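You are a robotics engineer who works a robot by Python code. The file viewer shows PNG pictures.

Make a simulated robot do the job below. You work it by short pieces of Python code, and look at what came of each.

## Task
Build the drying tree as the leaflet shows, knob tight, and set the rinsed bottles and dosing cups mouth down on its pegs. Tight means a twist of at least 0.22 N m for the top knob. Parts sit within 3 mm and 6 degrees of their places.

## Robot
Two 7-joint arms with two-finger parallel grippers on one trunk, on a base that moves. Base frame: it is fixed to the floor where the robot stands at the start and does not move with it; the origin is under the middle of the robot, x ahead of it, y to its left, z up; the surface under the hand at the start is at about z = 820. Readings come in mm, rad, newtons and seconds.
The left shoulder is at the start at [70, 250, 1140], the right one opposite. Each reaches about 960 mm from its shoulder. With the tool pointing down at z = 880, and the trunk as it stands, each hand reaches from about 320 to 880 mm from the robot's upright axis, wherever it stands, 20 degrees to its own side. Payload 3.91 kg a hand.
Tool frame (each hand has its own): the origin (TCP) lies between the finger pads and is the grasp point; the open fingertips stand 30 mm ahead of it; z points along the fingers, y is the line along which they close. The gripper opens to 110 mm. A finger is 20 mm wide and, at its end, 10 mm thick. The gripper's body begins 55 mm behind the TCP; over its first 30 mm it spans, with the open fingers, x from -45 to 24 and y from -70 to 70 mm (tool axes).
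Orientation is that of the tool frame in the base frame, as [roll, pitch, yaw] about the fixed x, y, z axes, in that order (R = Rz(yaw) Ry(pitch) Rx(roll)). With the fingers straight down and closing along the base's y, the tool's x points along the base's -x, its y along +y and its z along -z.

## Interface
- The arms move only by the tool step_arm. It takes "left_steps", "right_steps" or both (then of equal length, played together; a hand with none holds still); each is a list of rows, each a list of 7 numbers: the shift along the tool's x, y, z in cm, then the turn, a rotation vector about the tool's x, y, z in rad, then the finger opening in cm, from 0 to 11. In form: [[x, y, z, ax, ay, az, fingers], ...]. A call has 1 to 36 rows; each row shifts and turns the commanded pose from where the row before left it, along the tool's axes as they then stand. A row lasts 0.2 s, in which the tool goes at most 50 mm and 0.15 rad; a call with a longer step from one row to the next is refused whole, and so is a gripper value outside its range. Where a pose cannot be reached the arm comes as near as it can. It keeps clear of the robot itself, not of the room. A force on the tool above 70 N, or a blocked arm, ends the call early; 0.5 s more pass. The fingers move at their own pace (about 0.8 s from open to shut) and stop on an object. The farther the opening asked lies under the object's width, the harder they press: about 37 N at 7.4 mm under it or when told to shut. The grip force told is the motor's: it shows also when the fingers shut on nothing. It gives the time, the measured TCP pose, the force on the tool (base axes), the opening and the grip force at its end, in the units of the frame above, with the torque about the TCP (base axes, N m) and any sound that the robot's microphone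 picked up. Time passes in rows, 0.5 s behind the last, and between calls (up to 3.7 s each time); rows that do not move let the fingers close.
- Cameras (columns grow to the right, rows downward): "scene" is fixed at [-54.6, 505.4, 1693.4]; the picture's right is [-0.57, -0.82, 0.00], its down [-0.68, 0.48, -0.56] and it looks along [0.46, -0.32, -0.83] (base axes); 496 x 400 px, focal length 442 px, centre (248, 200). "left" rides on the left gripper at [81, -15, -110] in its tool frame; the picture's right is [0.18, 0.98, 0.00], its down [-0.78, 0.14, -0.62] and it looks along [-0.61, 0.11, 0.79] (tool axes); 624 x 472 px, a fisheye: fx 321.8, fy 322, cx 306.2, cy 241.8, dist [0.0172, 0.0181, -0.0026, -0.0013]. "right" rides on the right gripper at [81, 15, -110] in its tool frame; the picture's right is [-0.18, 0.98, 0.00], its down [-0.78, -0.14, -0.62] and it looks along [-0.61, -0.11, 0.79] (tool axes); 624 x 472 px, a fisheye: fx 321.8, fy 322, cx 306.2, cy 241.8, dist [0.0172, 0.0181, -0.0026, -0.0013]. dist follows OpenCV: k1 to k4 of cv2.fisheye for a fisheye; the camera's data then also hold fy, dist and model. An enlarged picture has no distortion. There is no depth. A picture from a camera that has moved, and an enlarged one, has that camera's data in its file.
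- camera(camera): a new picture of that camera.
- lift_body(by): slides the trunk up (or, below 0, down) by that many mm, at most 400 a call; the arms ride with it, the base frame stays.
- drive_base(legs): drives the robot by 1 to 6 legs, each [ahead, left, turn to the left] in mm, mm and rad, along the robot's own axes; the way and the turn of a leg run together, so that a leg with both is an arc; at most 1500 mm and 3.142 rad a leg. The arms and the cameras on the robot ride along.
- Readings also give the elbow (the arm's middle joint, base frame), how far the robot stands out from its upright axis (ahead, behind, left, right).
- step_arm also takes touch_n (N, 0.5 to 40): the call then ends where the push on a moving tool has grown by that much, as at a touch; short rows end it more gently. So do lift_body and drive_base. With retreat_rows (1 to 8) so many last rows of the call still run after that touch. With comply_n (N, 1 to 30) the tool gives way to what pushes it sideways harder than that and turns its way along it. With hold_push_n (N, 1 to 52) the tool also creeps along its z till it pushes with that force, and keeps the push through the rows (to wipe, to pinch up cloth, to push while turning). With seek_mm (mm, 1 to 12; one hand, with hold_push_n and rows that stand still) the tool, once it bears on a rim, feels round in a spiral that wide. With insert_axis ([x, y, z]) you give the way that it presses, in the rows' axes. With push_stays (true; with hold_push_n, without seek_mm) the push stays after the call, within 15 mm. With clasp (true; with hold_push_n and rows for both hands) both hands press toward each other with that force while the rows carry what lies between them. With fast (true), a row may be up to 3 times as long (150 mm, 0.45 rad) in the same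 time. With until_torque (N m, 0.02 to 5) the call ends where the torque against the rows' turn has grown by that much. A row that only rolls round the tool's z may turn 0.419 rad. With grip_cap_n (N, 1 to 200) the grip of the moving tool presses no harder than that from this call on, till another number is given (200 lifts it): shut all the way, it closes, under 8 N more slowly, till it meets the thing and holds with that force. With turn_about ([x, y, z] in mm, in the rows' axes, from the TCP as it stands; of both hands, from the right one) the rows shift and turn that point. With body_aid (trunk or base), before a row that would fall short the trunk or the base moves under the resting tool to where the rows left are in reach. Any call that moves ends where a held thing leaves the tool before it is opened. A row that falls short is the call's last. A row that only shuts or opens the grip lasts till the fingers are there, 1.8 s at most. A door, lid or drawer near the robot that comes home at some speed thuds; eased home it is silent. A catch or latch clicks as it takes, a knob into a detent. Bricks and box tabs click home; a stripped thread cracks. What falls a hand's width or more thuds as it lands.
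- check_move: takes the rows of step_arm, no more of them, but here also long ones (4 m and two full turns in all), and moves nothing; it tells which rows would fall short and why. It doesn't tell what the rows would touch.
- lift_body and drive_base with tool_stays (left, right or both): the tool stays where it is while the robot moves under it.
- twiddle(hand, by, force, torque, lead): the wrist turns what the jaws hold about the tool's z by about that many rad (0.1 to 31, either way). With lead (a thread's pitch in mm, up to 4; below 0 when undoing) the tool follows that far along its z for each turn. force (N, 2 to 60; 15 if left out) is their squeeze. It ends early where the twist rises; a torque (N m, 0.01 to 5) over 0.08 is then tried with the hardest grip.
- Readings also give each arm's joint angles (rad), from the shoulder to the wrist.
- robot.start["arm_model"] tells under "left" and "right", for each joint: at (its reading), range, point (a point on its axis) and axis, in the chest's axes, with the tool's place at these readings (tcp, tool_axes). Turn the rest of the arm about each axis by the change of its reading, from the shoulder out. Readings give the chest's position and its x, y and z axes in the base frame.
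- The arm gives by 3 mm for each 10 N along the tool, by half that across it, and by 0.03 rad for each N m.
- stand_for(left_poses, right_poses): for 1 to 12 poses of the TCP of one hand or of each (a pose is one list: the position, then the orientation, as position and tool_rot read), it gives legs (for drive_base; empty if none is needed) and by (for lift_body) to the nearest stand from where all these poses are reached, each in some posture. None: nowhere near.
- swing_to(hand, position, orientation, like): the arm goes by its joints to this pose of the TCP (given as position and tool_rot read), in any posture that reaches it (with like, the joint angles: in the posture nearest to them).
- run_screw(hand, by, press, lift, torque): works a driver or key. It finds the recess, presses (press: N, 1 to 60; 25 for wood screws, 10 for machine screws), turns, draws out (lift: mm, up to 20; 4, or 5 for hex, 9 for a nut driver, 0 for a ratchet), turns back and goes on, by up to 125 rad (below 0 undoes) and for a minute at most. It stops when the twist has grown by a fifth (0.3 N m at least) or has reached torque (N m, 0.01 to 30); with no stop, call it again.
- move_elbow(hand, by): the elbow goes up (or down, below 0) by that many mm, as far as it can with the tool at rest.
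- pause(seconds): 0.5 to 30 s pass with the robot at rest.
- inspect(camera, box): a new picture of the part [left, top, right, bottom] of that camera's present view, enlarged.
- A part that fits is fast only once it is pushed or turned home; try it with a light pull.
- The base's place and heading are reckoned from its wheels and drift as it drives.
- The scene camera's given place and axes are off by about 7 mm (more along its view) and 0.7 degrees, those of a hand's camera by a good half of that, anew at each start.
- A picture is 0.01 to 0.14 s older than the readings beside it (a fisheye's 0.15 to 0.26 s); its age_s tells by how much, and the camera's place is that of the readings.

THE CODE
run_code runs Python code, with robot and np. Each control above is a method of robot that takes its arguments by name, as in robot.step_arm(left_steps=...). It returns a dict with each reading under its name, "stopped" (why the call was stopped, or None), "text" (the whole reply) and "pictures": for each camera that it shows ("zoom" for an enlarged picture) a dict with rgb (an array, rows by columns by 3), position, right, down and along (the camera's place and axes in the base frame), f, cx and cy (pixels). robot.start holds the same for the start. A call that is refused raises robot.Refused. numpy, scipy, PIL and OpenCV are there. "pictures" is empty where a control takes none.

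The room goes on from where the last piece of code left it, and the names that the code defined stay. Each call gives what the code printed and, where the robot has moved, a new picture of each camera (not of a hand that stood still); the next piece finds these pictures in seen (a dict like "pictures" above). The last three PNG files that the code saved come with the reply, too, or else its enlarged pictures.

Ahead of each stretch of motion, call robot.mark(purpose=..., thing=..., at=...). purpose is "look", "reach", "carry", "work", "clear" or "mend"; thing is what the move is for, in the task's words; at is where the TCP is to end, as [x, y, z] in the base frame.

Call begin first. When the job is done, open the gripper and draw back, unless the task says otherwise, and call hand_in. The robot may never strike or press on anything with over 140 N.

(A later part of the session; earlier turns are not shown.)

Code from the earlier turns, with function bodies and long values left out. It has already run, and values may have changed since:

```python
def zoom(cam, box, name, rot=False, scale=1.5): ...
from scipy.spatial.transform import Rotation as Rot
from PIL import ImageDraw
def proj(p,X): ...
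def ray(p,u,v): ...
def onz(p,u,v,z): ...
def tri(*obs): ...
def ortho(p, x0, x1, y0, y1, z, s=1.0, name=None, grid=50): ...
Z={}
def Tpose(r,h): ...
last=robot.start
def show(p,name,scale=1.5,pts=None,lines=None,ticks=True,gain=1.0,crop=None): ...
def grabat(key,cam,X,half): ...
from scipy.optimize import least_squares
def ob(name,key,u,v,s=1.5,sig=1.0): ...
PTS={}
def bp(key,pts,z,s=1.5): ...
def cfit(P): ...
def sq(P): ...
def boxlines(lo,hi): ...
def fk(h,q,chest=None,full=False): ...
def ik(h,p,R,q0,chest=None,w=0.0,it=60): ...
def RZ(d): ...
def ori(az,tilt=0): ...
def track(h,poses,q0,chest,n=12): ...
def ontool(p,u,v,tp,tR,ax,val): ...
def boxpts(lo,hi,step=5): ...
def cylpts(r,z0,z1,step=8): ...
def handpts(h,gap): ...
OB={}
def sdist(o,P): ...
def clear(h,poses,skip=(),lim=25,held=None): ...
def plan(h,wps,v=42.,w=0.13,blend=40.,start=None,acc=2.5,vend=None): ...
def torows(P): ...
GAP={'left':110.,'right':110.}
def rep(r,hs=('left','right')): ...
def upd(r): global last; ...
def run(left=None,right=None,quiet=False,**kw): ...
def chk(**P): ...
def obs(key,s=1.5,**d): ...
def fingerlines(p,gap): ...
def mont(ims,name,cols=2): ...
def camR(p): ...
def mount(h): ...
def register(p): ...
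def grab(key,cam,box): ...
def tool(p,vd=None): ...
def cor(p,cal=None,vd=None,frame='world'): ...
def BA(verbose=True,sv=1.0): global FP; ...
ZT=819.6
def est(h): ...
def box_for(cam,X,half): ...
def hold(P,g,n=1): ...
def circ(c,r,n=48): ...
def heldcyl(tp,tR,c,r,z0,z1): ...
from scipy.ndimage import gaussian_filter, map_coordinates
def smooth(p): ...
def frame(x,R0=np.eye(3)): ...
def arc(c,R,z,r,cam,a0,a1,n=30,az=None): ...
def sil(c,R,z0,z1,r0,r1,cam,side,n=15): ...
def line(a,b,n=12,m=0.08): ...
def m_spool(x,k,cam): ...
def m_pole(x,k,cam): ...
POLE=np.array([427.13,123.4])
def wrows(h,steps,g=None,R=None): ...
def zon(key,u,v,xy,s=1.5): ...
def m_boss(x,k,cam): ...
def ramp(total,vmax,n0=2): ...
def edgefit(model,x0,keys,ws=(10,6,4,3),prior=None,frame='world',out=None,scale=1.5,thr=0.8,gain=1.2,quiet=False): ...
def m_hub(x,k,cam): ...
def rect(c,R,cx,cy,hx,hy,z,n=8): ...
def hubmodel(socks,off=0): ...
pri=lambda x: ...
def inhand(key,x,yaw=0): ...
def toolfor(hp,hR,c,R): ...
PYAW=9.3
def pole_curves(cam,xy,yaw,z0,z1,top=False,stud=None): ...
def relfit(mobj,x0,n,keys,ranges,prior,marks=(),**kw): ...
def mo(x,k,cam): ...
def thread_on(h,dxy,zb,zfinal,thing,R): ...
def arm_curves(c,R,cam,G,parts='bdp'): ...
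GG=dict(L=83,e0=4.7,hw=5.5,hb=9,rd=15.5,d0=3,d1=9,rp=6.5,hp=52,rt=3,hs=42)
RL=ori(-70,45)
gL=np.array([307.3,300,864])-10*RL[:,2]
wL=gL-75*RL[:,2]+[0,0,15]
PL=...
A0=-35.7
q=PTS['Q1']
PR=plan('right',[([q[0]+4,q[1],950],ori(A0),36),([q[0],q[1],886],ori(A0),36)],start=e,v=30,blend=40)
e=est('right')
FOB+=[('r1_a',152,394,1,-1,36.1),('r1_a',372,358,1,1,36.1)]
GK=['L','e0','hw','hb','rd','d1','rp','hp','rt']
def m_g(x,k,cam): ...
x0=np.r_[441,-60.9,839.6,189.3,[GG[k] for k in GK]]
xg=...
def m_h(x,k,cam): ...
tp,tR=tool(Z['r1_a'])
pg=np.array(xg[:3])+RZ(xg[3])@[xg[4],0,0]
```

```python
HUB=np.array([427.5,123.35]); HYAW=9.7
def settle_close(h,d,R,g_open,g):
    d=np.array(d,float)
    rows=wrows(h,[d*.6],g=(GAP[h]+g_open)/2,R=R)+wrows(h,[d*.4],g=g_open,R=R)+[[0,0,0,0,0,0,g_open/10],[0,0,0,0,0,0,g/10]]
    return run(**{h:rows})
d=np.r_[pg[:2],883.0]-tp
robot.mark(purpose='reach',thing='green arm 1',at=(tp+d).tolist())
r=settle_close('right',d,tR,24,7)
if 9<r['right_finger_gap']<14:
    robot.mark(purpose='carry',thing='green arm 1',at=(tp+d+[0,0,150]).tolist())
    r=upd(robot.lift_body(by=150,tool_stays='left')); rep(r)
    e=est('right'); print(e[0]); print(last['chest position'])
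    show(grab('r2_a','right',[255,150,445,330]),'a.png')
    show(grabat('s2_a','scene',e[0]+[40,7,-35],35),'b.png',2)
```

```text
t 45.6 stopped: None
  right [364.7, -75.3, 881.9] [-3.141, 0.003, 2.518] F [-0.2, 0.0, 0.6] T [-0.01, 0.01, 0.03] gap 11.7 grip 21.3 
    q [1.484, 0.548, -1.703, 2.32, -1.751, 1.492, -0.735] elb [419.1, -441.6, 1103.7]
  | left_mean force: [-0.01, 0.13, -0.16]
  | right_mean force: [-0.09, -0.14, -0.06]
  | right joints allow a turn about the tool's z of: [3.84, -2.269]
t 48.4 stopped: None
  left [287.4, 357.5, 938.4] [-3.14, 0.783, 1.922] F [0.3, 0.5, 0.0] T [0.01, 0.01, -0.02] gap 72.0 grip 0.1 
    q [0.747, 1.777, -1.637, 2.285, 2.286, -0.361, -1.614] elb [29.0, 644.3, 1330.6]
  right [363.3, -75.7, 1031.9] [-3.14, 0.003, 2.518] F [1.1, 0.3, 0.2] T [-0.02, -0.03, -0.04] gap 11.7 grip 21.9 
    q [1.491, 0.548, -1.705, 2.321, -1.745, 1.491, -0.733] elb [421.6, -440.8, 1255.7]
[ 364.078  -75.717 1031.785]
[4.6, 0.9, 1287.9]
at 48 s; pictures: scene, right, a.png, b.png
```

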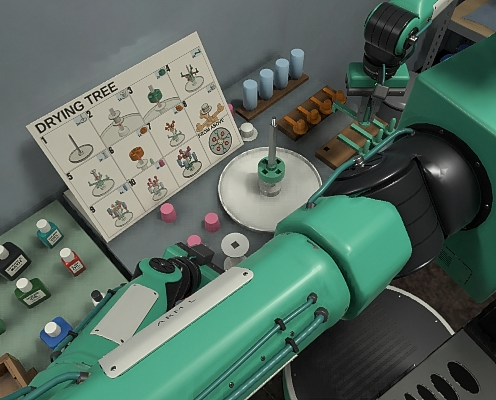

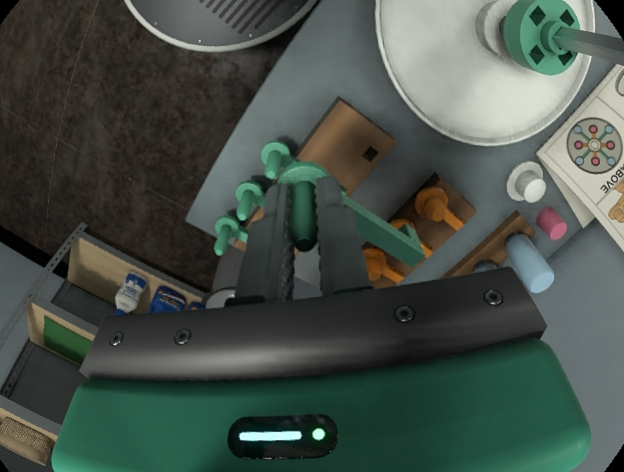

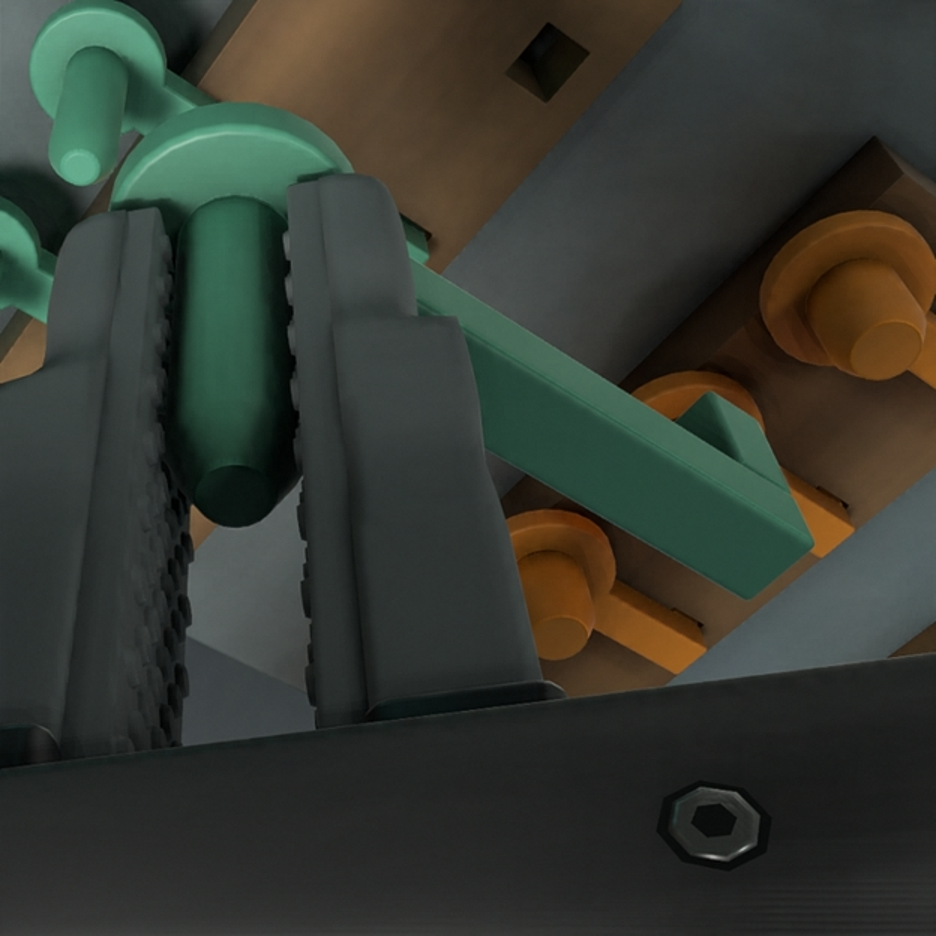

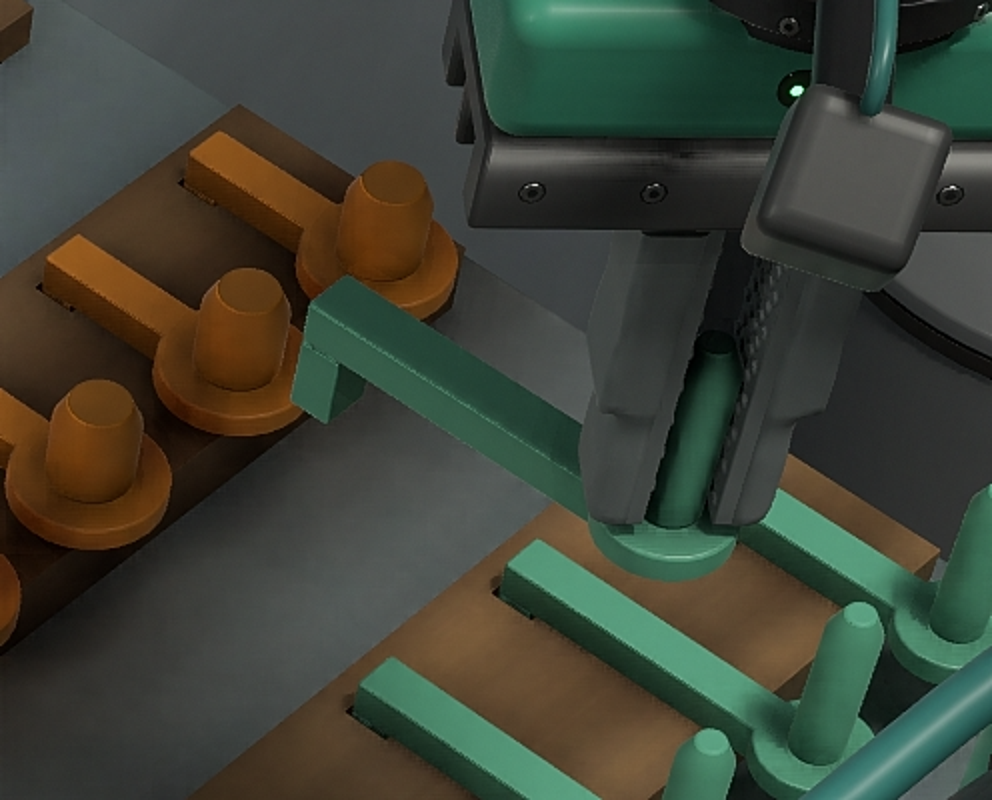

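```python
def hitbox(cam,P,c,R,lo,hi,eps=0.25):
    o=R.T@(cam-c); D=(P-cam)@R; lo=np.array(lo,float)+eps; hi=np.array(hi,float)-eps
    with np.errstate(divide='ignore',invalid='ignore'):
        t1=(lo-o)/D; t2=(hi-o)/D
    tn=np.minimum(t1,t2).max(1); tf=np.maximum(t1,t2).min(1)
    return (tn<tf)&(tn<1)&(tf>0)
def hitcyl(cam,P,c,R,r,z0,z1,eps=0.3):
    o=R.T@(cam-c); D=(P-cam)@R; r=r-eps; z0+=eps; z1-=eps
    a=(D[:,:2]**2).sum(1); b=D[:,:2]@o[:2]; cc=o[:2]@o[:2]-r*r; disc=b*b-a*cc; s=np.sqrt(np.maximum(disc,0))
    ta=(-b-s)/a; tb=(-b+s)/a; t1=(z0-o[2])/D[:,2]; t2=(z1-o[2])/D[:,2]
    tn=np.maximum(ta,np.minimum(t1,t2)); tf=np.minimum(tb,np.maximum(t1,t2))
    return (disc>0)&(tn<tf)&(tn<1)&(tf>0)
def handocc(h,tp,tR,gap,own):
    g=gap/2; o=[('b',tp,tR,[-25,-55,-102],[25,55,-54])]
    for s in(1,-1):
        for (x,y0,y1,z0,z1) in((11,g-.5,g+12,5,31),(12,g-.5,g+17,-46,8),(15,g-3,g+18,-68,-44)): o.append(('b',tp,tR,[-x,min(s*y0,s*y1),z0],[x,max(s*y0,s*y1),z1]))
    if not own: o+=[('c',tp,tR,45,-240,-100),('b',tp,tR,[-46,-17,-108],[0,17,-65]),('b',tp,tR,[30,-35 if h=='left' else -5,-155],[112,5 if h=='left' else 35,-98])]
    return o
def visible(cam,P,occ):
    v=np.ones(len(P),bool)
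    for o in occ: v&=~(hitbox if o[0]=='b' else hitcyl)(cam,P,*o[1:])
    return v
def boxedges(c,R,lo,hi,dens=1.0):
    return [line(c+R@l[0],c+R@l[1],max(5,min(30,int(np.linalg.norm(l[1]-l[0])*dens))),min(.12,1.0/np.linalg.norm(l[1]-l[0]))) for l in boxlines(lo,hi)]
def fit2(model,x0,keys,ws=(8,5,3),prior=None,out=None,scale=1.3,thr=0.8,gain=1.25,quiet=False,cols=2):
    """model(x,k,cam)->(curves,occluders,shift)"""
    x=np.array(x0,float); C={k:cor(Z[k]) for k in keys}; cams={k:np.asarray(C[k]['position']) for k in keys}
    def pp(x,k):
        cs,oc,d=model(x,k,cams[k]); return proj(C[k],np.vstack(cs)-d),cs,oc,d
    for w in ws:
        M={}
        for k in keys:
            U,cs,oc,d=pp(x,k); sp=np.cumsum([len(c) for c in cs])[:-1]
            T=np.vstack([np.gradient(u,axis=0) for u in np.split(U,sp)]); N=np.c_[-T[:,1],T[:,0]]; N/=np.linalg.norm(N,axis=1)[:,None]+1e-9
            vis=visible(cams[k]+d,np.vstack(cs),oc)
            s=np.arange(-w-1,w+1.01,0.25); Q=U[:,None]+s[None,:,None]*N[:,None]-0.5; im=smooth(Z[k])
            V=np.stack([map_coordinates(im[...,c],[Q[...,1],Q[...,0]],order=1,mode='nearest') for c in range(3)],-1)
            G=np.linalg.norm(V[:,8:]-V[:,:-8],axis=-1)/2; ss=s[4:-4]; j=(G*np.exp(-.5*(ss/(1.2*w))**2)).argmax(1); g=G[np.arange(len(j)),j]
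            ok=vis&(g>thr)&(j>0)&(j<len(ss)-1)&(U[:,0]>3)&(U[:,1]>3)&(U[:,0]<im.shape[1]-3)&(U[:,1]<im.shape[0]-3)
            M[k]=(U+ss[j][:,None]*N,N,ok,np.minimum(g/3,1),vis)
        fs=max(w/4,.8)
        def raw(x): return np.concatenate([(((pp(x,k)[0]-M[k][0])*M[k][1]).sum(1)*M[k][3])[M[k][2]] for k in keys])
        def res(x):
            r=raw(x); r=np.sign(r)*fs*np.sqrt(np.log1p((r/fs)**2))
            return np.r_[r,prior(x)] if prior else r
        s=least_squares(res,x,x_scale='jac',max_nfev=12); x=s.x
    sd=np.sqrt(np.diag(np.linalg.pinv(s.jac.T@s.jac)))
    fit2.med=np.median(np.abs(raw(x))); fit2.sd=sd
    if not quiet: print('fit',x.round(2),'\n sd',sd.round(2),'n',[int(M[k][2].sum()) for k in keys],'med',fit2.med.round(2))
    if out:
        ims=[]
        for k in keys:
            im=show(Z[k],None,scale,gain=gain); dr=ImageDraw.Draw(im)
            for u in pp(x,k)[0][M[k][4]]*scale: dr.ellipse([u[0]-1.5,u[1]-1.5,u[0]+.5,u[1]+.5],fill=(255,0,0))
            ims.append(im)
        mont(ims,out,cols=min(cols,len(ims)))
    return x
def arm_model(c,R,cam,G):
    L,hw,hb,td=G['L'],G['hw'],G['hb'],G['td']; pc=c+R@[L,0,0]; e0=G['e0']
    E=boxedges(c,R,[-e0,-hw,0],[L-G['rd']-1,hw,hb],.5); E=[e for e in E if not abs((R.T@(e.mean(0)-c))[0]-(L-G['rd']-1))<.1 and not(abs((R.T@(e.mean(0)-c))[0]+e0)<.1 and abs((R.T@(e.mean(0)-c))[2])<.1)]
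    T=[e for e in boxedges(c,R,[-e0,-hw,-td],[e0,hw,0],1) if (R.T@(e.mean(0)-c))[2]<-1]
    a=np.radians(np.linspace(-150,150,36)); ring=lambda r,z: pc+np.c_[r*np.cos(a),r*np.sin(a),np.full(36,z)]@R.T
    o=E+T+[ring(G['rd'],G['d1']),ring(G['rd'],G['d0']),arc(pc,R,G['hp'],G['rt'],cam,-180,180,24),sil(pc,R,G['d1']+3,G['hs'],G['rp'],G['rp'],cam,1,10),sil(pc,R,G['d1']+3,G['hs'],G['rp'],G['rp'],cam,-1,10)]
    oc=[('b',c,R,[-e0,-hw,0],[L-G['rd']+2,hw,hb]),('b',c,R,[-e0,-hw,-td],[e0,hw,1]),('c',pc,R,G['rd'],G['d0'],G['d1']),('c',pc,R,G['rp'],G['d1']-1,G['hs']+2)]
    return o,oc
def pose6(x): return np.array(x[:3]),Rot.from_rotvec(np.radians([x[3],x[4],0])).as_matrix()@RZ(x[5])
GG.update(td=16,d0=4.9,hs=44)
tp,tR=tool(Z['r2_a'])
def m(x,k,cam):
    G=dict(GG,td=x[9],d0=x[10],e0=x[11],hw=x[12],L=83.2-x[11]); d=x[6:9] if k[0]=='r' else np.zeros(3); c,R=pose6(x)
    o,oc=arm_model(c,R,cam+d,G); return o,oc+handocc('right',tp+x[6:9],tR,11.7,k[0]=='r'),d
c0=np.r_[tp[:2]+RZ(9.4)[:2,0]*78.2,tp[2]-43]
xa=fit2(m,np.r_[c0,0,0,189.4,0,0,0,16,4.9,5,5.9],['r2_a','s2_a'],ws=(12,8,5,3),prior=lambda x:np.r_[x[6:9]/1.2,x[3:5]/1.],out='a.png')
print(c0)
```

```text
Traceback (most recent call last):
  File "code46", line 74, in <module>
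    xa=fit2(m,np.r_[c0,0,0,189.4,0,0,0,16,4.9,5,5.9],['r2_a','s2_a'],ws=(12,8,5,3),prior=lambda x:np.r_[x[6:9]/1.2,x[3:5]/1.],out='a.png')
  File "code46", line 47, in fit2
    s=least_squares(res,x,x_scale='jac',max_nfev=12); x=s.x
  File "code46", line 45, in res
    r=raw(x); r=np.sign(r)*fs*np.sqrt(np.log1p((r/fs)**2))
  File "code46", line 43, in raw
    def raw(x): return np.concatenate([(((pp(x,k)[0]-M[k][0])*M[k][1]).sum(1)*M[k][3])[M[k][2]] for k in keys])
                                          ~~~~~~~~~~^~~~~~~~
ValueError: operands could not be broadcast together with shapes (360,2) (357,2)
at 48 s; pictures: none, as the robot has not moved
```

```python
def boxedges(c,R,lo,hi,dens=1.0):
    o=[]
    for l in boxlines(lo,hi):
        n=np.linalg.norm(l[1]-l[0]); o.append(line(c+R@l[0],c+R@l[1],24 if n>22 else 10,min(.12,1.0/n)))
    return o
xa=fit2(m,np.r_[c0,0,0,189.4,0,0,0,16,4.9,5,5.9],['r2_a','s2_a'],ws=(12,8,5,3),prior=lambda x:np.r_[x[6:9]/1.2,x[3:5]/1.],out='a.png')
print(c0)
```

```text
fit [441.05 -63.   987.33   0.96  -0.37 189.84  -0.53  -1.34   0.16  16.78   9.42   4.83   5.7 ] 
 sd [0.51 0.59 0.73 0.14 0.06 0.08 0.49 0.58 0.71 0.14 0.18 0.05 0.04] n [157, 162] med 0.27
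[441.228 -62.945 988.785]
at 48 s; pictures: a.png
```

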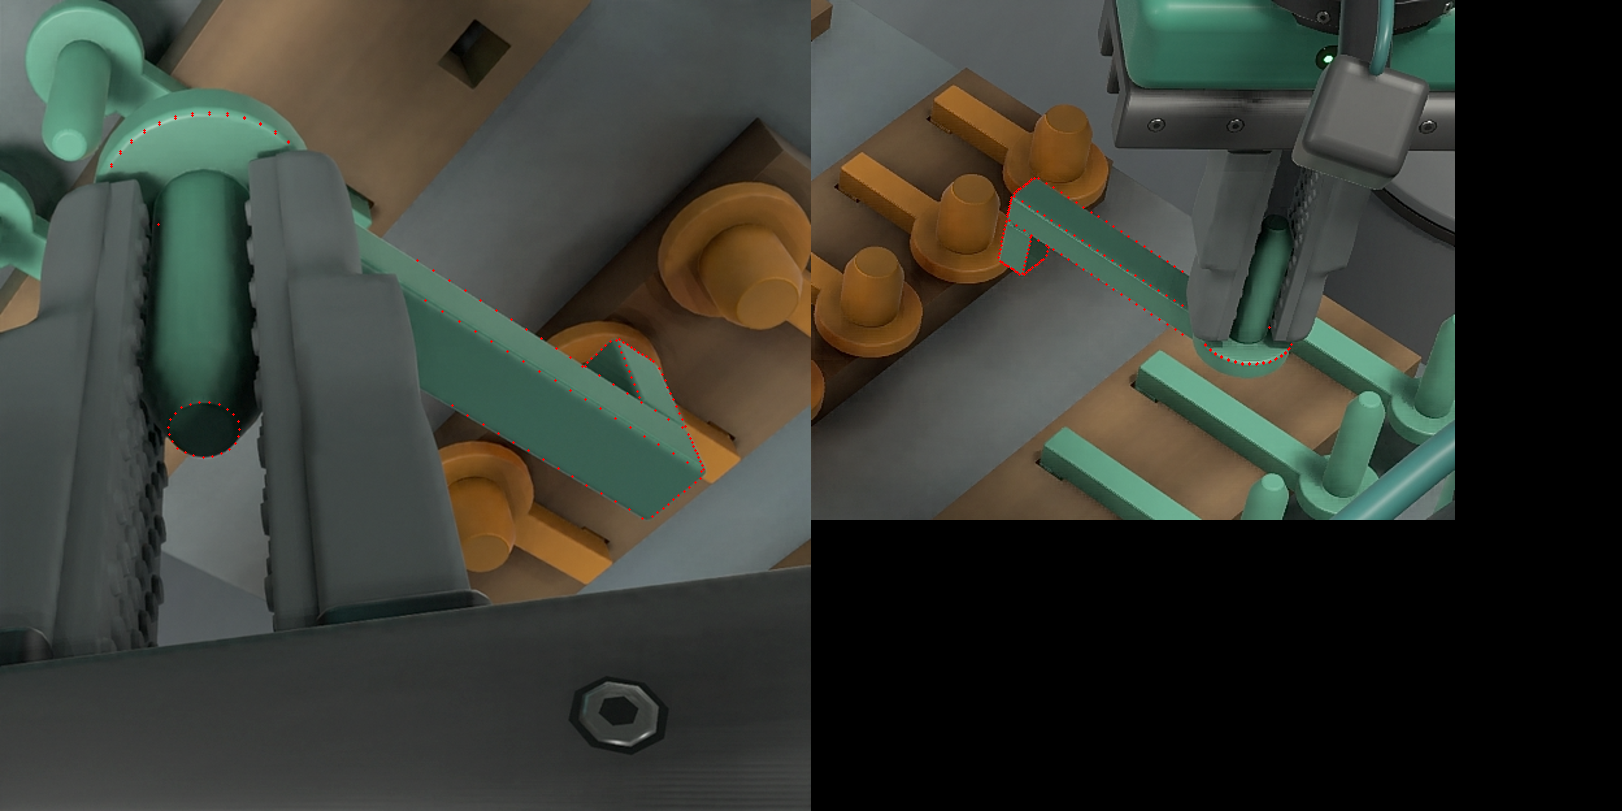

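```python
GG.update(td=17,d0=3.9,e0=4.9,hw=5.8,L=78.3)
def held_arm(hp,hR,G):
    P=np.vstack([boxpts([-5,-6,0],[G['L'],6,10],5),boxpts([-5,-6,-G['td']],[5,6,0],4),cylpts(G['rd'],3,10,7)+[G['L'],0,0]]); return P@hR.T+hp
def sock(a,z,hub=None,yaw=None):
    hub=HUB if hub is None else hub; yaw=HYAW if yaw is None else yaw
    R=RZ(yaw+a); return np.r_[hub,z]+R@[21,0,0],R
c,R=pose6(xa); hp=tR.T@(c-xa[6:9]-tp); hR=tR.T@Rot.from_rotvec(np.radians([xa[3]*.4,xa[4]*.4,0])).as_matrix()@RZ(xa[5]); print(hp)
cs,Rs=sock(270,935.5); pH,Rp=toolfor(hp,hR,cs,Rs)
for k in('Q1','Qd1'): OB.pop(k)
e=est('right'); e=(e[0],e[1],7.)
P=plan('right',[(pH+Rs@[14,0,26],Rp,7),(pH,Rp,7)],start=e,blend=22,v=35,w=.135)
print(len(P),clear('right',P,held=held_arm(hp,hR,GG))); chk(right=P)
robot.mark(purpose='carry',thing='green arm 1',at=(pH-[0,0,21]).tolist())
r=run(right=P)
e=est('right'); print(e[0],pH)
show(grabat('r3_a','right',cs+Rs@[8,0,-12],75),'a.png')
show(grabat('s3_a','scene',cs+Rs@[8,0,-12],24),'b.png',2)
est('left'); show(grabat('l3_a','left',cs+Rs@[0,0,-12],35),'c.png')
```

```text
[-54.688  56.557  44.792]
16 [(3.7, 'ghubb', 'held', 15), (4.0, 'ghub', 'held', 15), (7.8, 'pole', 'held', 15)]
every row is in reach
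t 51.9 stopped: None
  right [444.0, 26.0, 981.1] [-3.14, 0.003, -2.195] F [-0.2, 0.4, -1.1] T [-0.01, 0.01, 0.01] gap 11.7 grip 21.9 
    q [1.487, 0.271, -1.791, 1.92, -1.738, 1.37, -2.412] elb [457.3, -337.8, 1246.1]
  | right joints allow a turn about the tool's z of: [5.585, -0.524]
[445.079  26.117 981.303] [444.608  25.223 980.41 ]
at 52 s; pictures: scene, right, a.png, b.png, c.png
```

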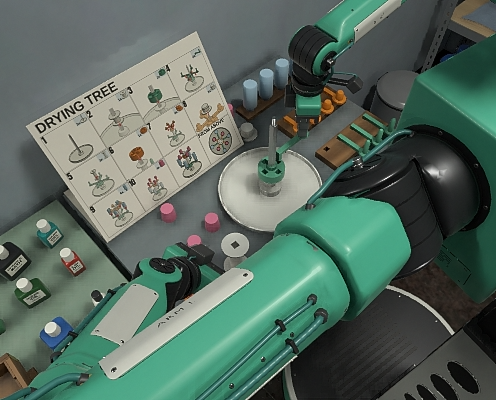

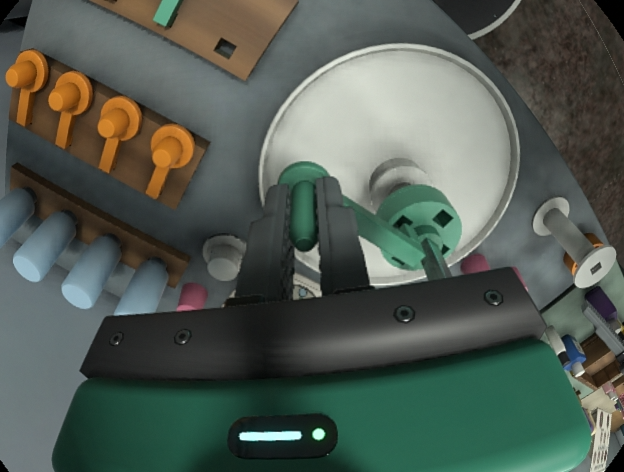

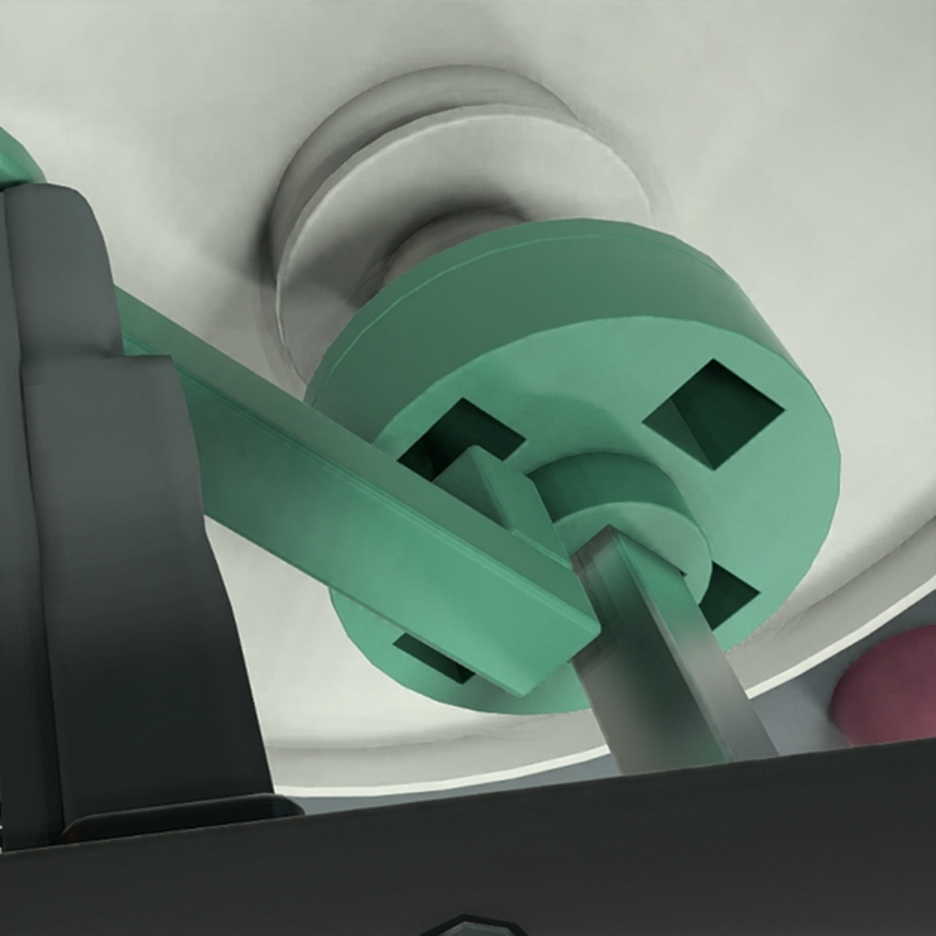

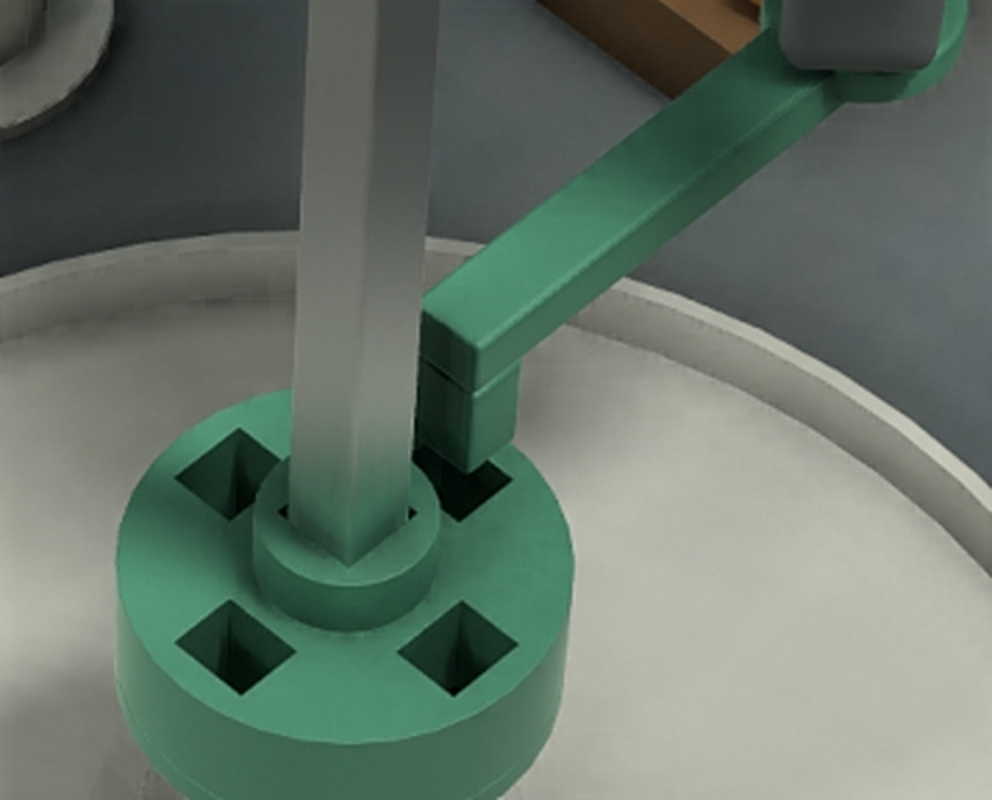

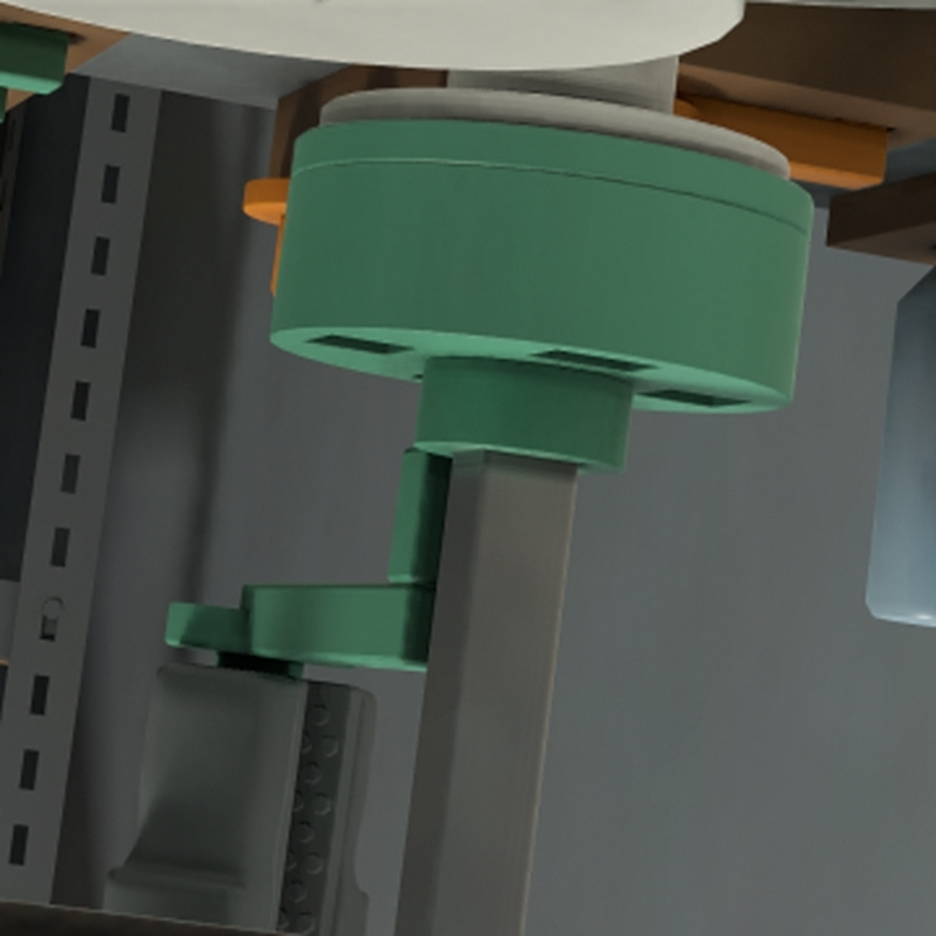

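```python
def hub_model(c,R,cam,off=0):
    o=[arc(c,R,23.9,30.8,cam,-180,180,70),arc(c,R,34,12.4,cam,-180,180,36),arc(c,R,0,30.8,cam,-70,70),sil(c,R,5,22,30.8,30.8,cam,1,8),sil(c,R,5,22,30.8,30.8,cam,-1,8),sil(c,R,26,33,12.4,12.4,cam,1,5),sil(c,R,26,33,12.4,12.4,cam,-1,5)]
    for a in(0,90,180,270): o+=rect(c,R@RZ(a+off),21,0,5.3,6.3,23.9)
    return o,[('c',c,R,30.8,0,23.9),('c',c,R,12.4,23,34)]
PLACED=[]
def fit_ins(keys,c0,R0yaw,hub0,hubyaw,G,off=0,h='right',ws=(10,6,4,3),out='a.png',scale=1.15,gap=11.7,extra_occ=()):
    hk=[k for k in keys if Z[k]['cam']!='scene']; own=[k for k in hk if Z[k]['cam']==h][0]; tp,tR=tool(Z[own]); io=10+3*hk.index(own)
    def m(x,k,cam):
        d=x[10+3*hk.index(k):13+3*hk.index(k)] if k in hk else np.zeros(3); c,R=pose6(x)
        o,oc=arm_model(c,R,cam+d,G); o2,oc2=hub_model(np.array(x[6:9]),RZ(x[9]),cam+d,off)
        oc=oc+oc2+handocc(h,tp+x[io:io+3],tR,gap,k==own)+[('b',np.r_[POLE,0],RZ(PYAW),[-6.3,-6.3,850],[6.3,6.3,1049]),('c',np.r_[POLE,0],np.eye(3),4.3,1040,1070)]+list(extra_occ)
        for pc,pR,pG in PLACED: oc+=arm_model(pc,pR,cam,pG)[1]
        return o+o2,oc,d
    x0=np.r_[c0,0,0,R0yaw,hub0,hubyaw,np.zeros(3*len(hk))]
    pr=lambda x:np.r_[x[3:5]/.7,(x[6:9]-hub0)/[.6,.6,.2],x[10:]/1.5]
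    # first bring the views onto the hub, then fit all
    x=fit2(m,x0,keys,ws=ws,prior=pr,out=out,scale=scale,cols=2)
    c,R=pose6(x); tb=c+R@[0,0,-G['td']]
    return x,tb,tR,tp+x[io:io+3]
e=tool(Z['r3_a']); c0=e[0]+e[1]@hp
x,tb,tR,tp=fit_ins(['r3_a','s3_a','l3_a'],c0,279.7,np.r_[HUB,890.4],HYAW,GG)
cs,Rs=sock(270,x[8]+23.9,x[6:8],x[9]); print('offset',cs-tb,'yaw err',x[9]+270-x[5])
```

```text
fit [431.16 101.51 939.09  -0.06  -1.32 279.72 427.41 123.3  890.3    9.69   0.42   0.24   0.4   -0.06   0.35   0.32] 
 sd [0.12 0.11 0.19 0.06 0.12 0.05 0.12 0.09 0.18 0.08 0.12 0.14 0.22 0.22 0.36 0.18] n [287, 369, 342] med 0.46
offset [-0.613  1.106 -7.897] yaw err -0.025988077378030994
at 52 s; pictures: a.png
```

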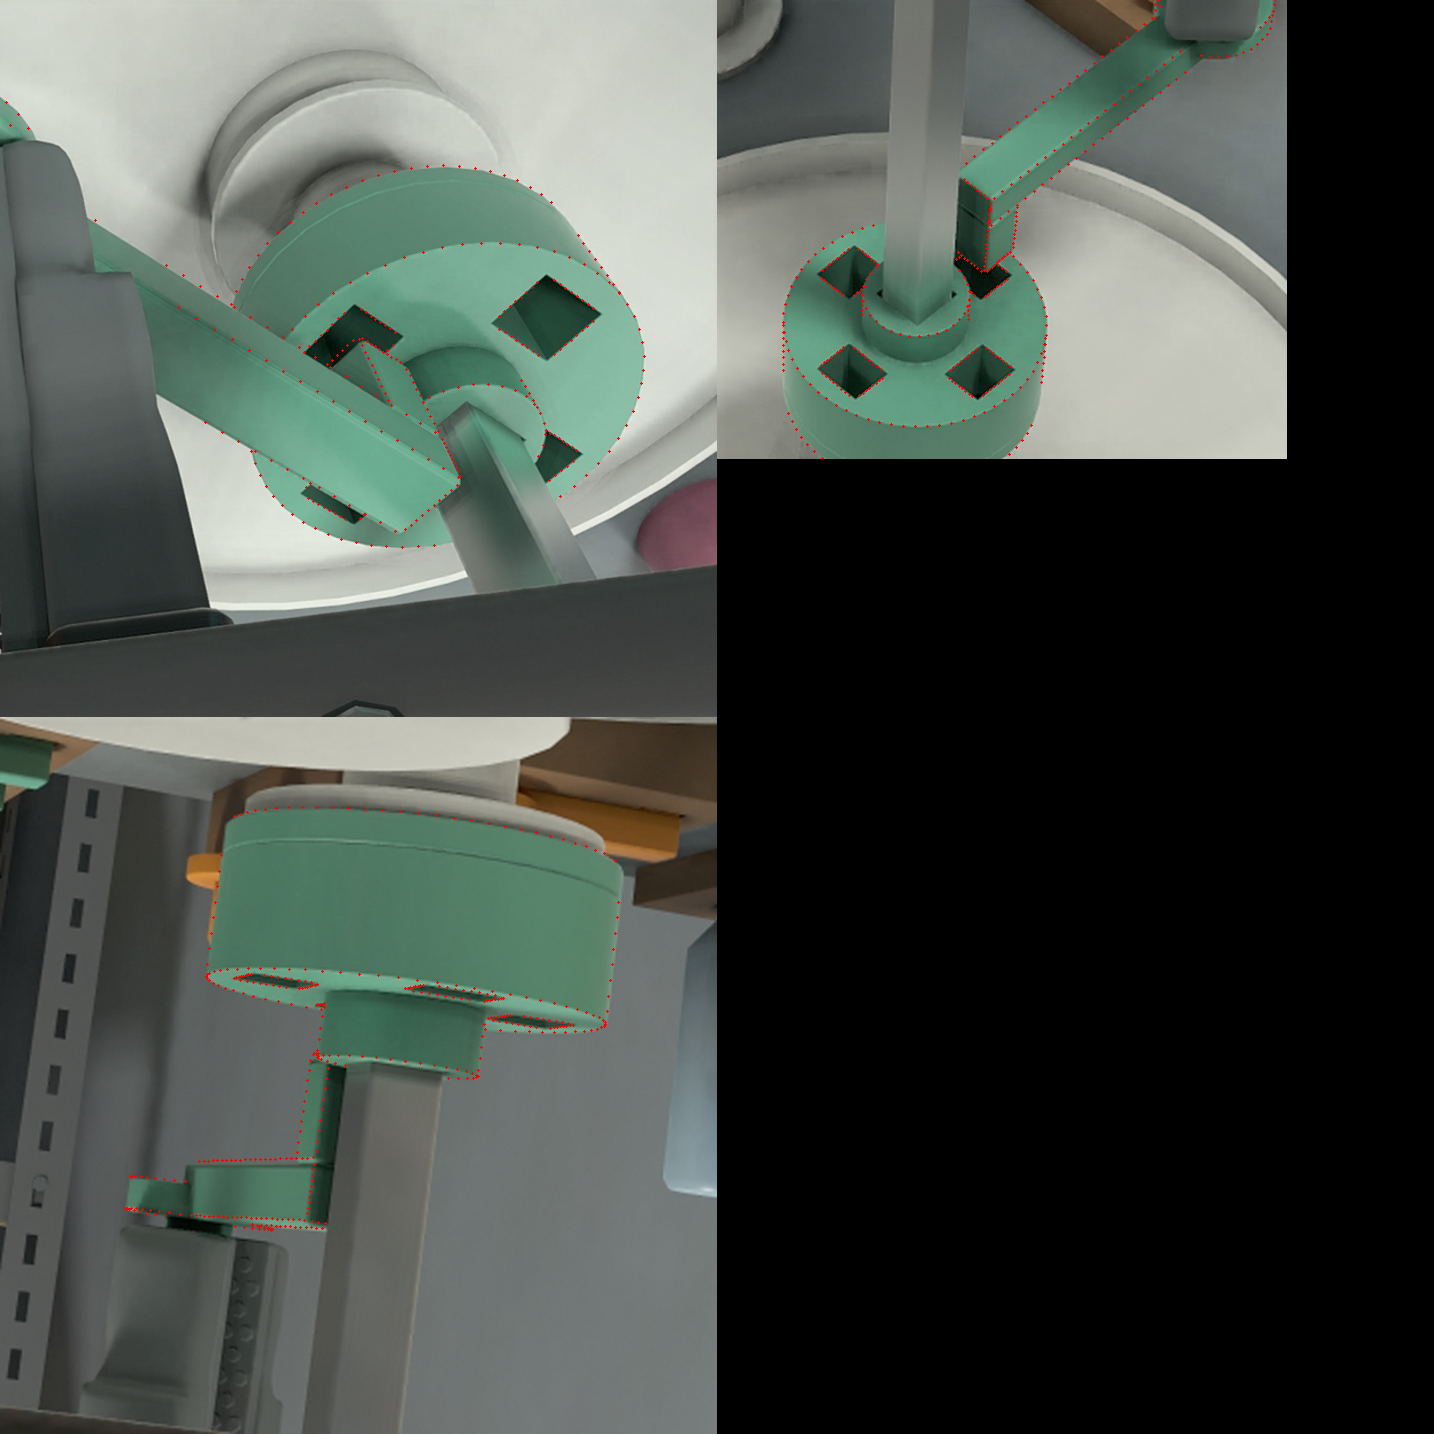

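```python
keys=['r3_a','s3_a','l3_a']; hk=['r3_a','l3_a']; tp0,tR=tool(Z['r3_a']); GK=['hb','td','e0','hw','d0','L']
def m(x,k,cam):
    G=dict(GG); G.update(zip(GK,x[16:])); G['d1']=G['hb']
    d=x[10+3*hk.index(k):13+3*hk.index(k)] if k in hk else np.zeros(3); c,R=pose6(x)
    o,oc=arm_model(c,R,cam+d,G); o2,oc2=hub_model(np.array(x[6:9]),RZ(x[9]),cam+d)
    return o+o2,oc+oc2+handocc('right',tp0+x[10:13],tR,11.7,k=='r3_a')+[('b',np.r_[POLE,0],RZ(PYAW),[-6.3,-6.3,850],[6.3,6.3,1049])],d
x0=np.r_[x,9,17.5,4.9,5.8,3.9,78.3]; x0[2]+=.8; x0[3:5]=0
x2=fit2(m,x0,keys,ws=(6,4,3,2.5),prior=lambda x:np.r_[x[3:5]/.7,(x[6:9]-np.r_[HUB,890.4])/[.6,.6,.2],x[10:16]/1.5,(x[21]-78.3)/.1],out='a.png',scale=1.5)
c,R=pose6(x2); tb=c+R@[0,0,-x2[17]]; cs,Rs=sock(270,x2[8]+23.9,x2[6:8],x2[9]); print('offset',cs-tb,'yaw err',x2[9]+270-x2[5])
```

```text
fit [431.11 101.72 939.93   0.09  -0.7  279.58 427.38 123.3  890.29   9.69   0.4    0.3    0.33   0.14  -0.08   0.26   8.99  17.15   4.73   5.88   3.57  78.21] 
 sd [0.12 0.11 0.19 0.06 0.12 0.05 0.12 0.09 0.18 0.08 0.12 0.14 0.21 0.22 0.36 0.18 0.05 0.11 0.05 0.03 0.1  0.09] n [293, 370, 370] med 0.28
offset [-0.403  0.851 -8.59 ] yaw err 0.117211400210806
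at 52 s; pictures: a.png
```

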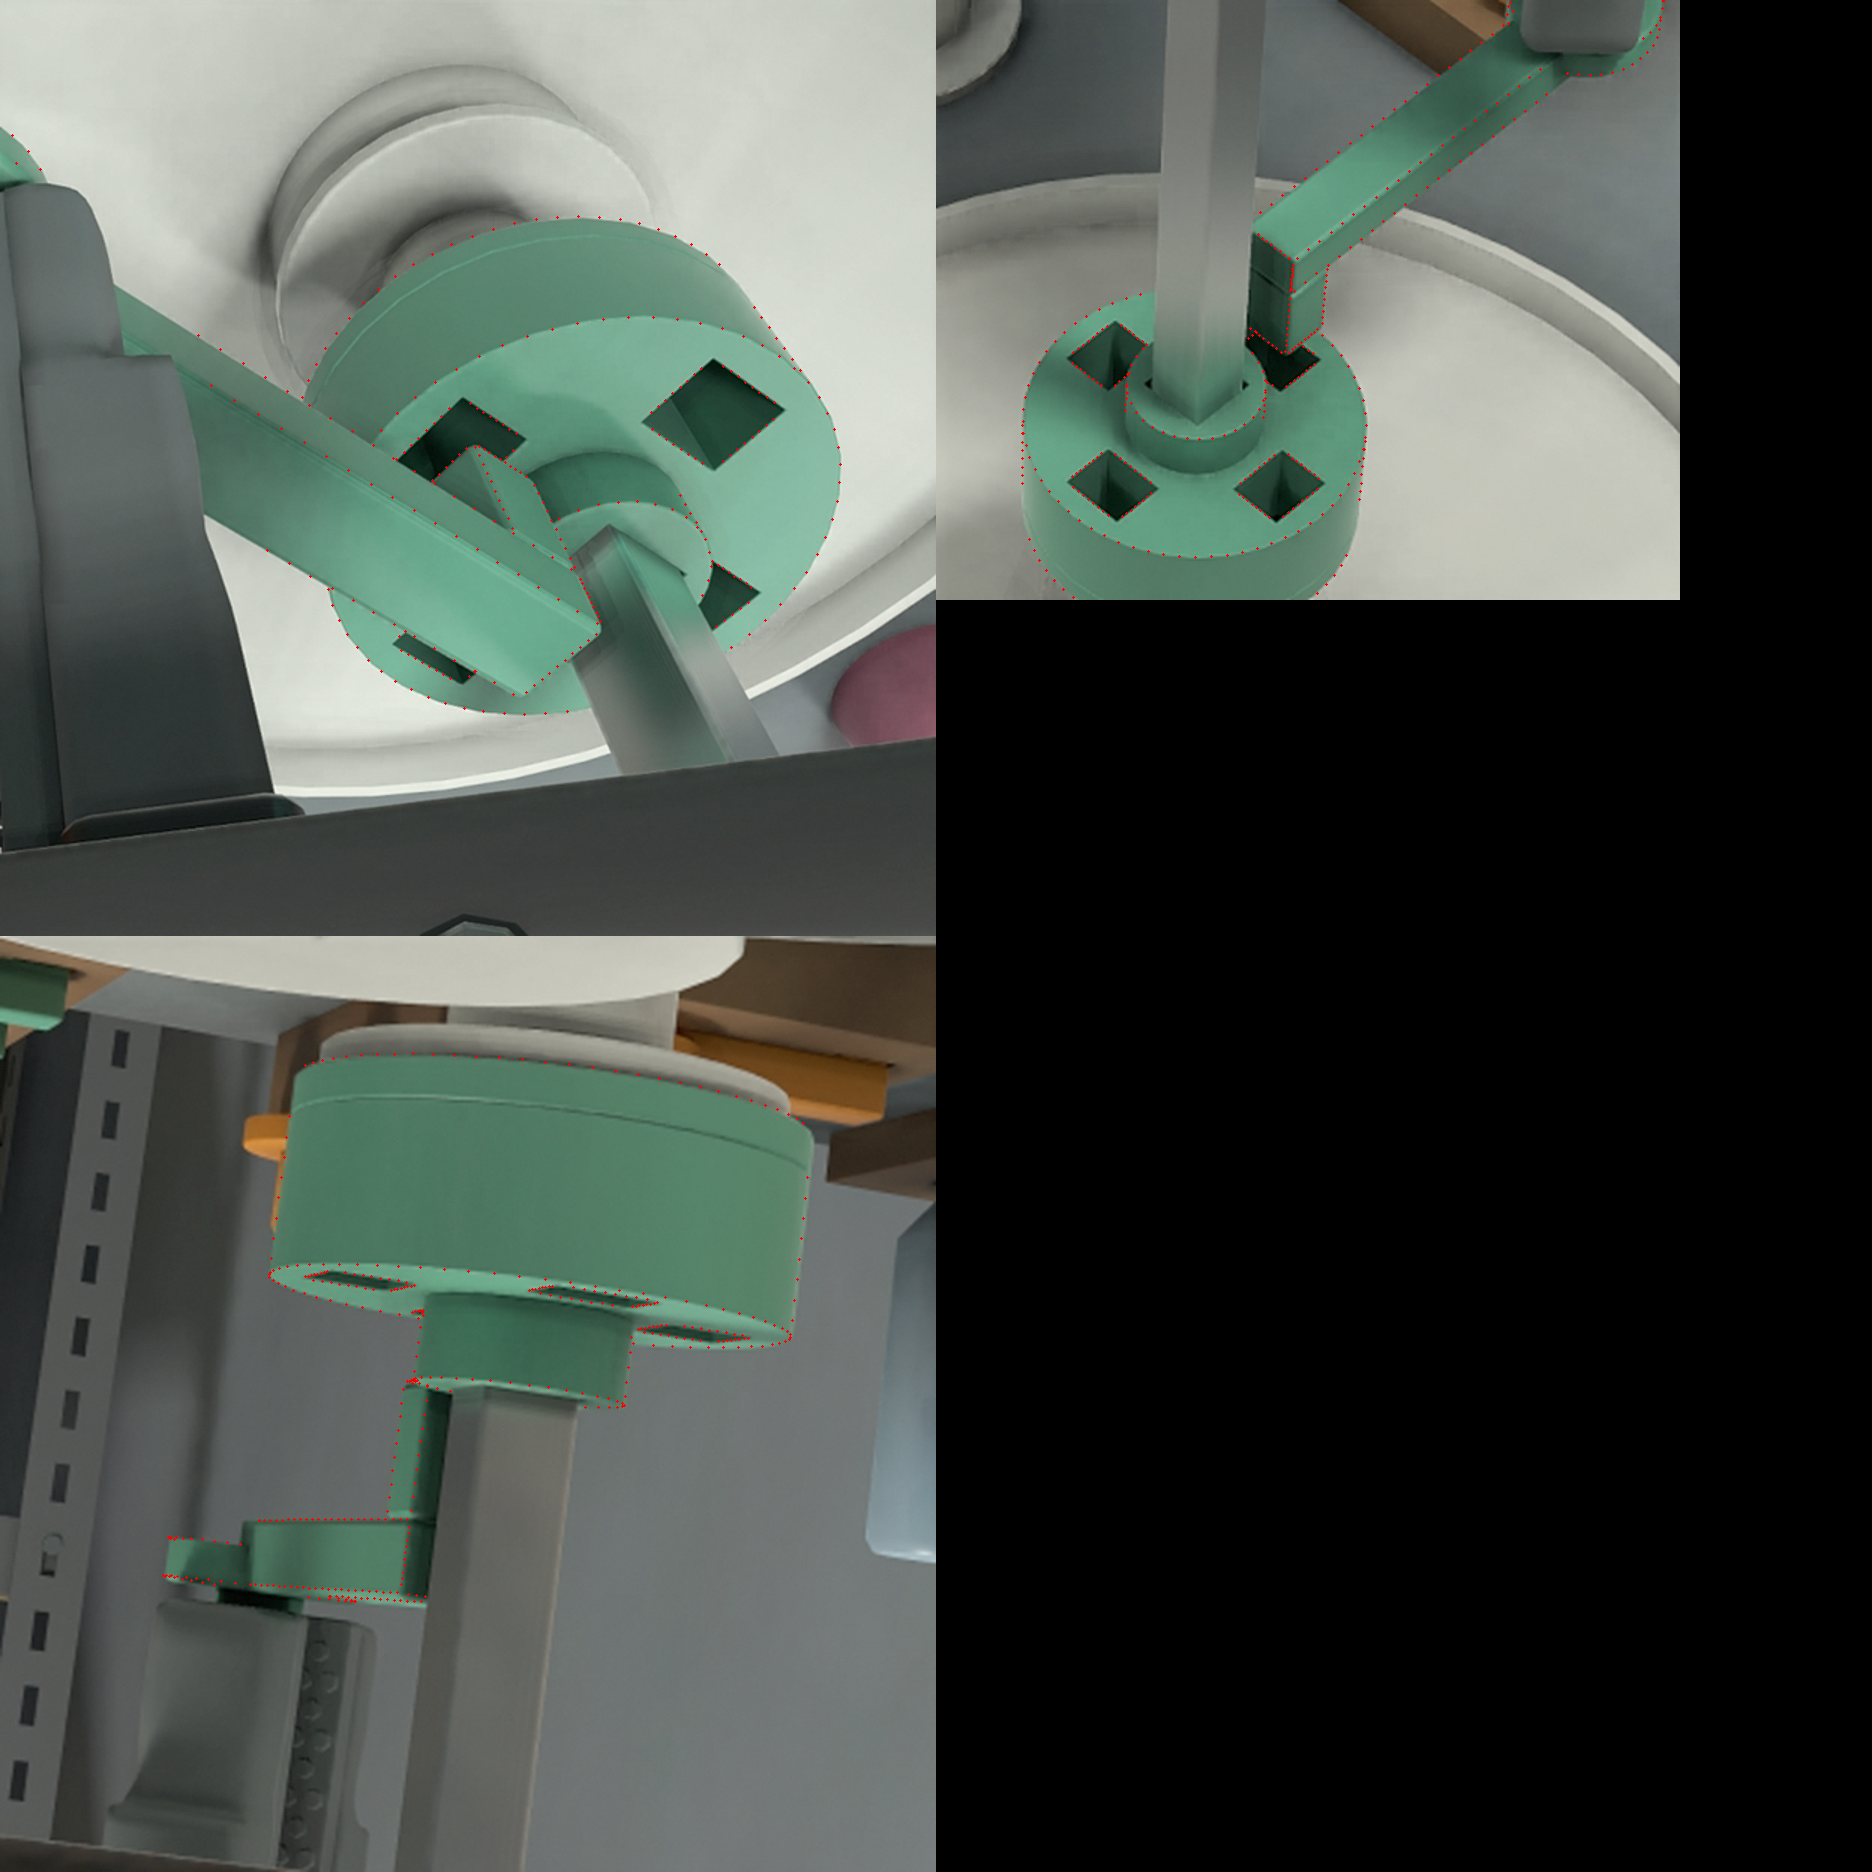

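```python
GG.update(hb=9.0,d1=9.0,td=17.15,e0=4.75,hw=5.88,d0=3.6,L=78.2,hp=51.2,hs=43)
def insert(h,off,td,R,touch=2.5):
    dx,dy,dz=off; g=-dz-1.2
    st=[[dx*.7,dy*.7,-g*.45],[dx*.3,dy*.3,-g*.35],[0,0,-g*.2]]+[[0,0,-1.0]]*3+[[0,0,-s] for s in ramp(td-3.8,3.5,1)]+[[0,0,-1.2]]*4
    z0=est(h)[0][2]; r=run(**{h:wrows(h,st,R=R)},touch_n=touch); z1=est(h)[0][2]
    print('went down',round(z0-z1,1),'to rim',round(-dz,1),'to seat',round(td-dz,1),'rows',len(st)); return r
r=insert('right',cs-tb,17.15,tR)
show(grabat('r4_a','right',cs+Rs@[8,0,0],75),'a.png')
show(grabat('l4_a','left',cs+Rs@[0,0,0],35),'b.png')
```

```text
t 55.2 stopped: stopped in row 14 (right hand): the force on the tool changed by as much as was asked; the commanded pose now lies on the row's line, as far along as the tool got
  right [444.5, 26.2, 957.0] [-3.142, 0.003, -2.195] F [-0.1, 1.2, 0.3] T [0.04, -0.02, 0.01] gap 11.7 grip 21.8 
    q [1.452, 0.264, -1.819, 1.897, -1.78, 1.342, -2.416] elb [460.5, -337.0, 1236.4]
  | right joints allow a turn about the tool's z of: [5.76, -0.524]
  | stopped in row 14 (right hand): the force on the tool changed by as much as was asked; the commanded pose now lies on the row's line, as far along as the tool got
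went down 24.7 to rim 8.6 to seat 25.7 rows 15
at 55 s; pictures: scene, right, a.png, b.png
```

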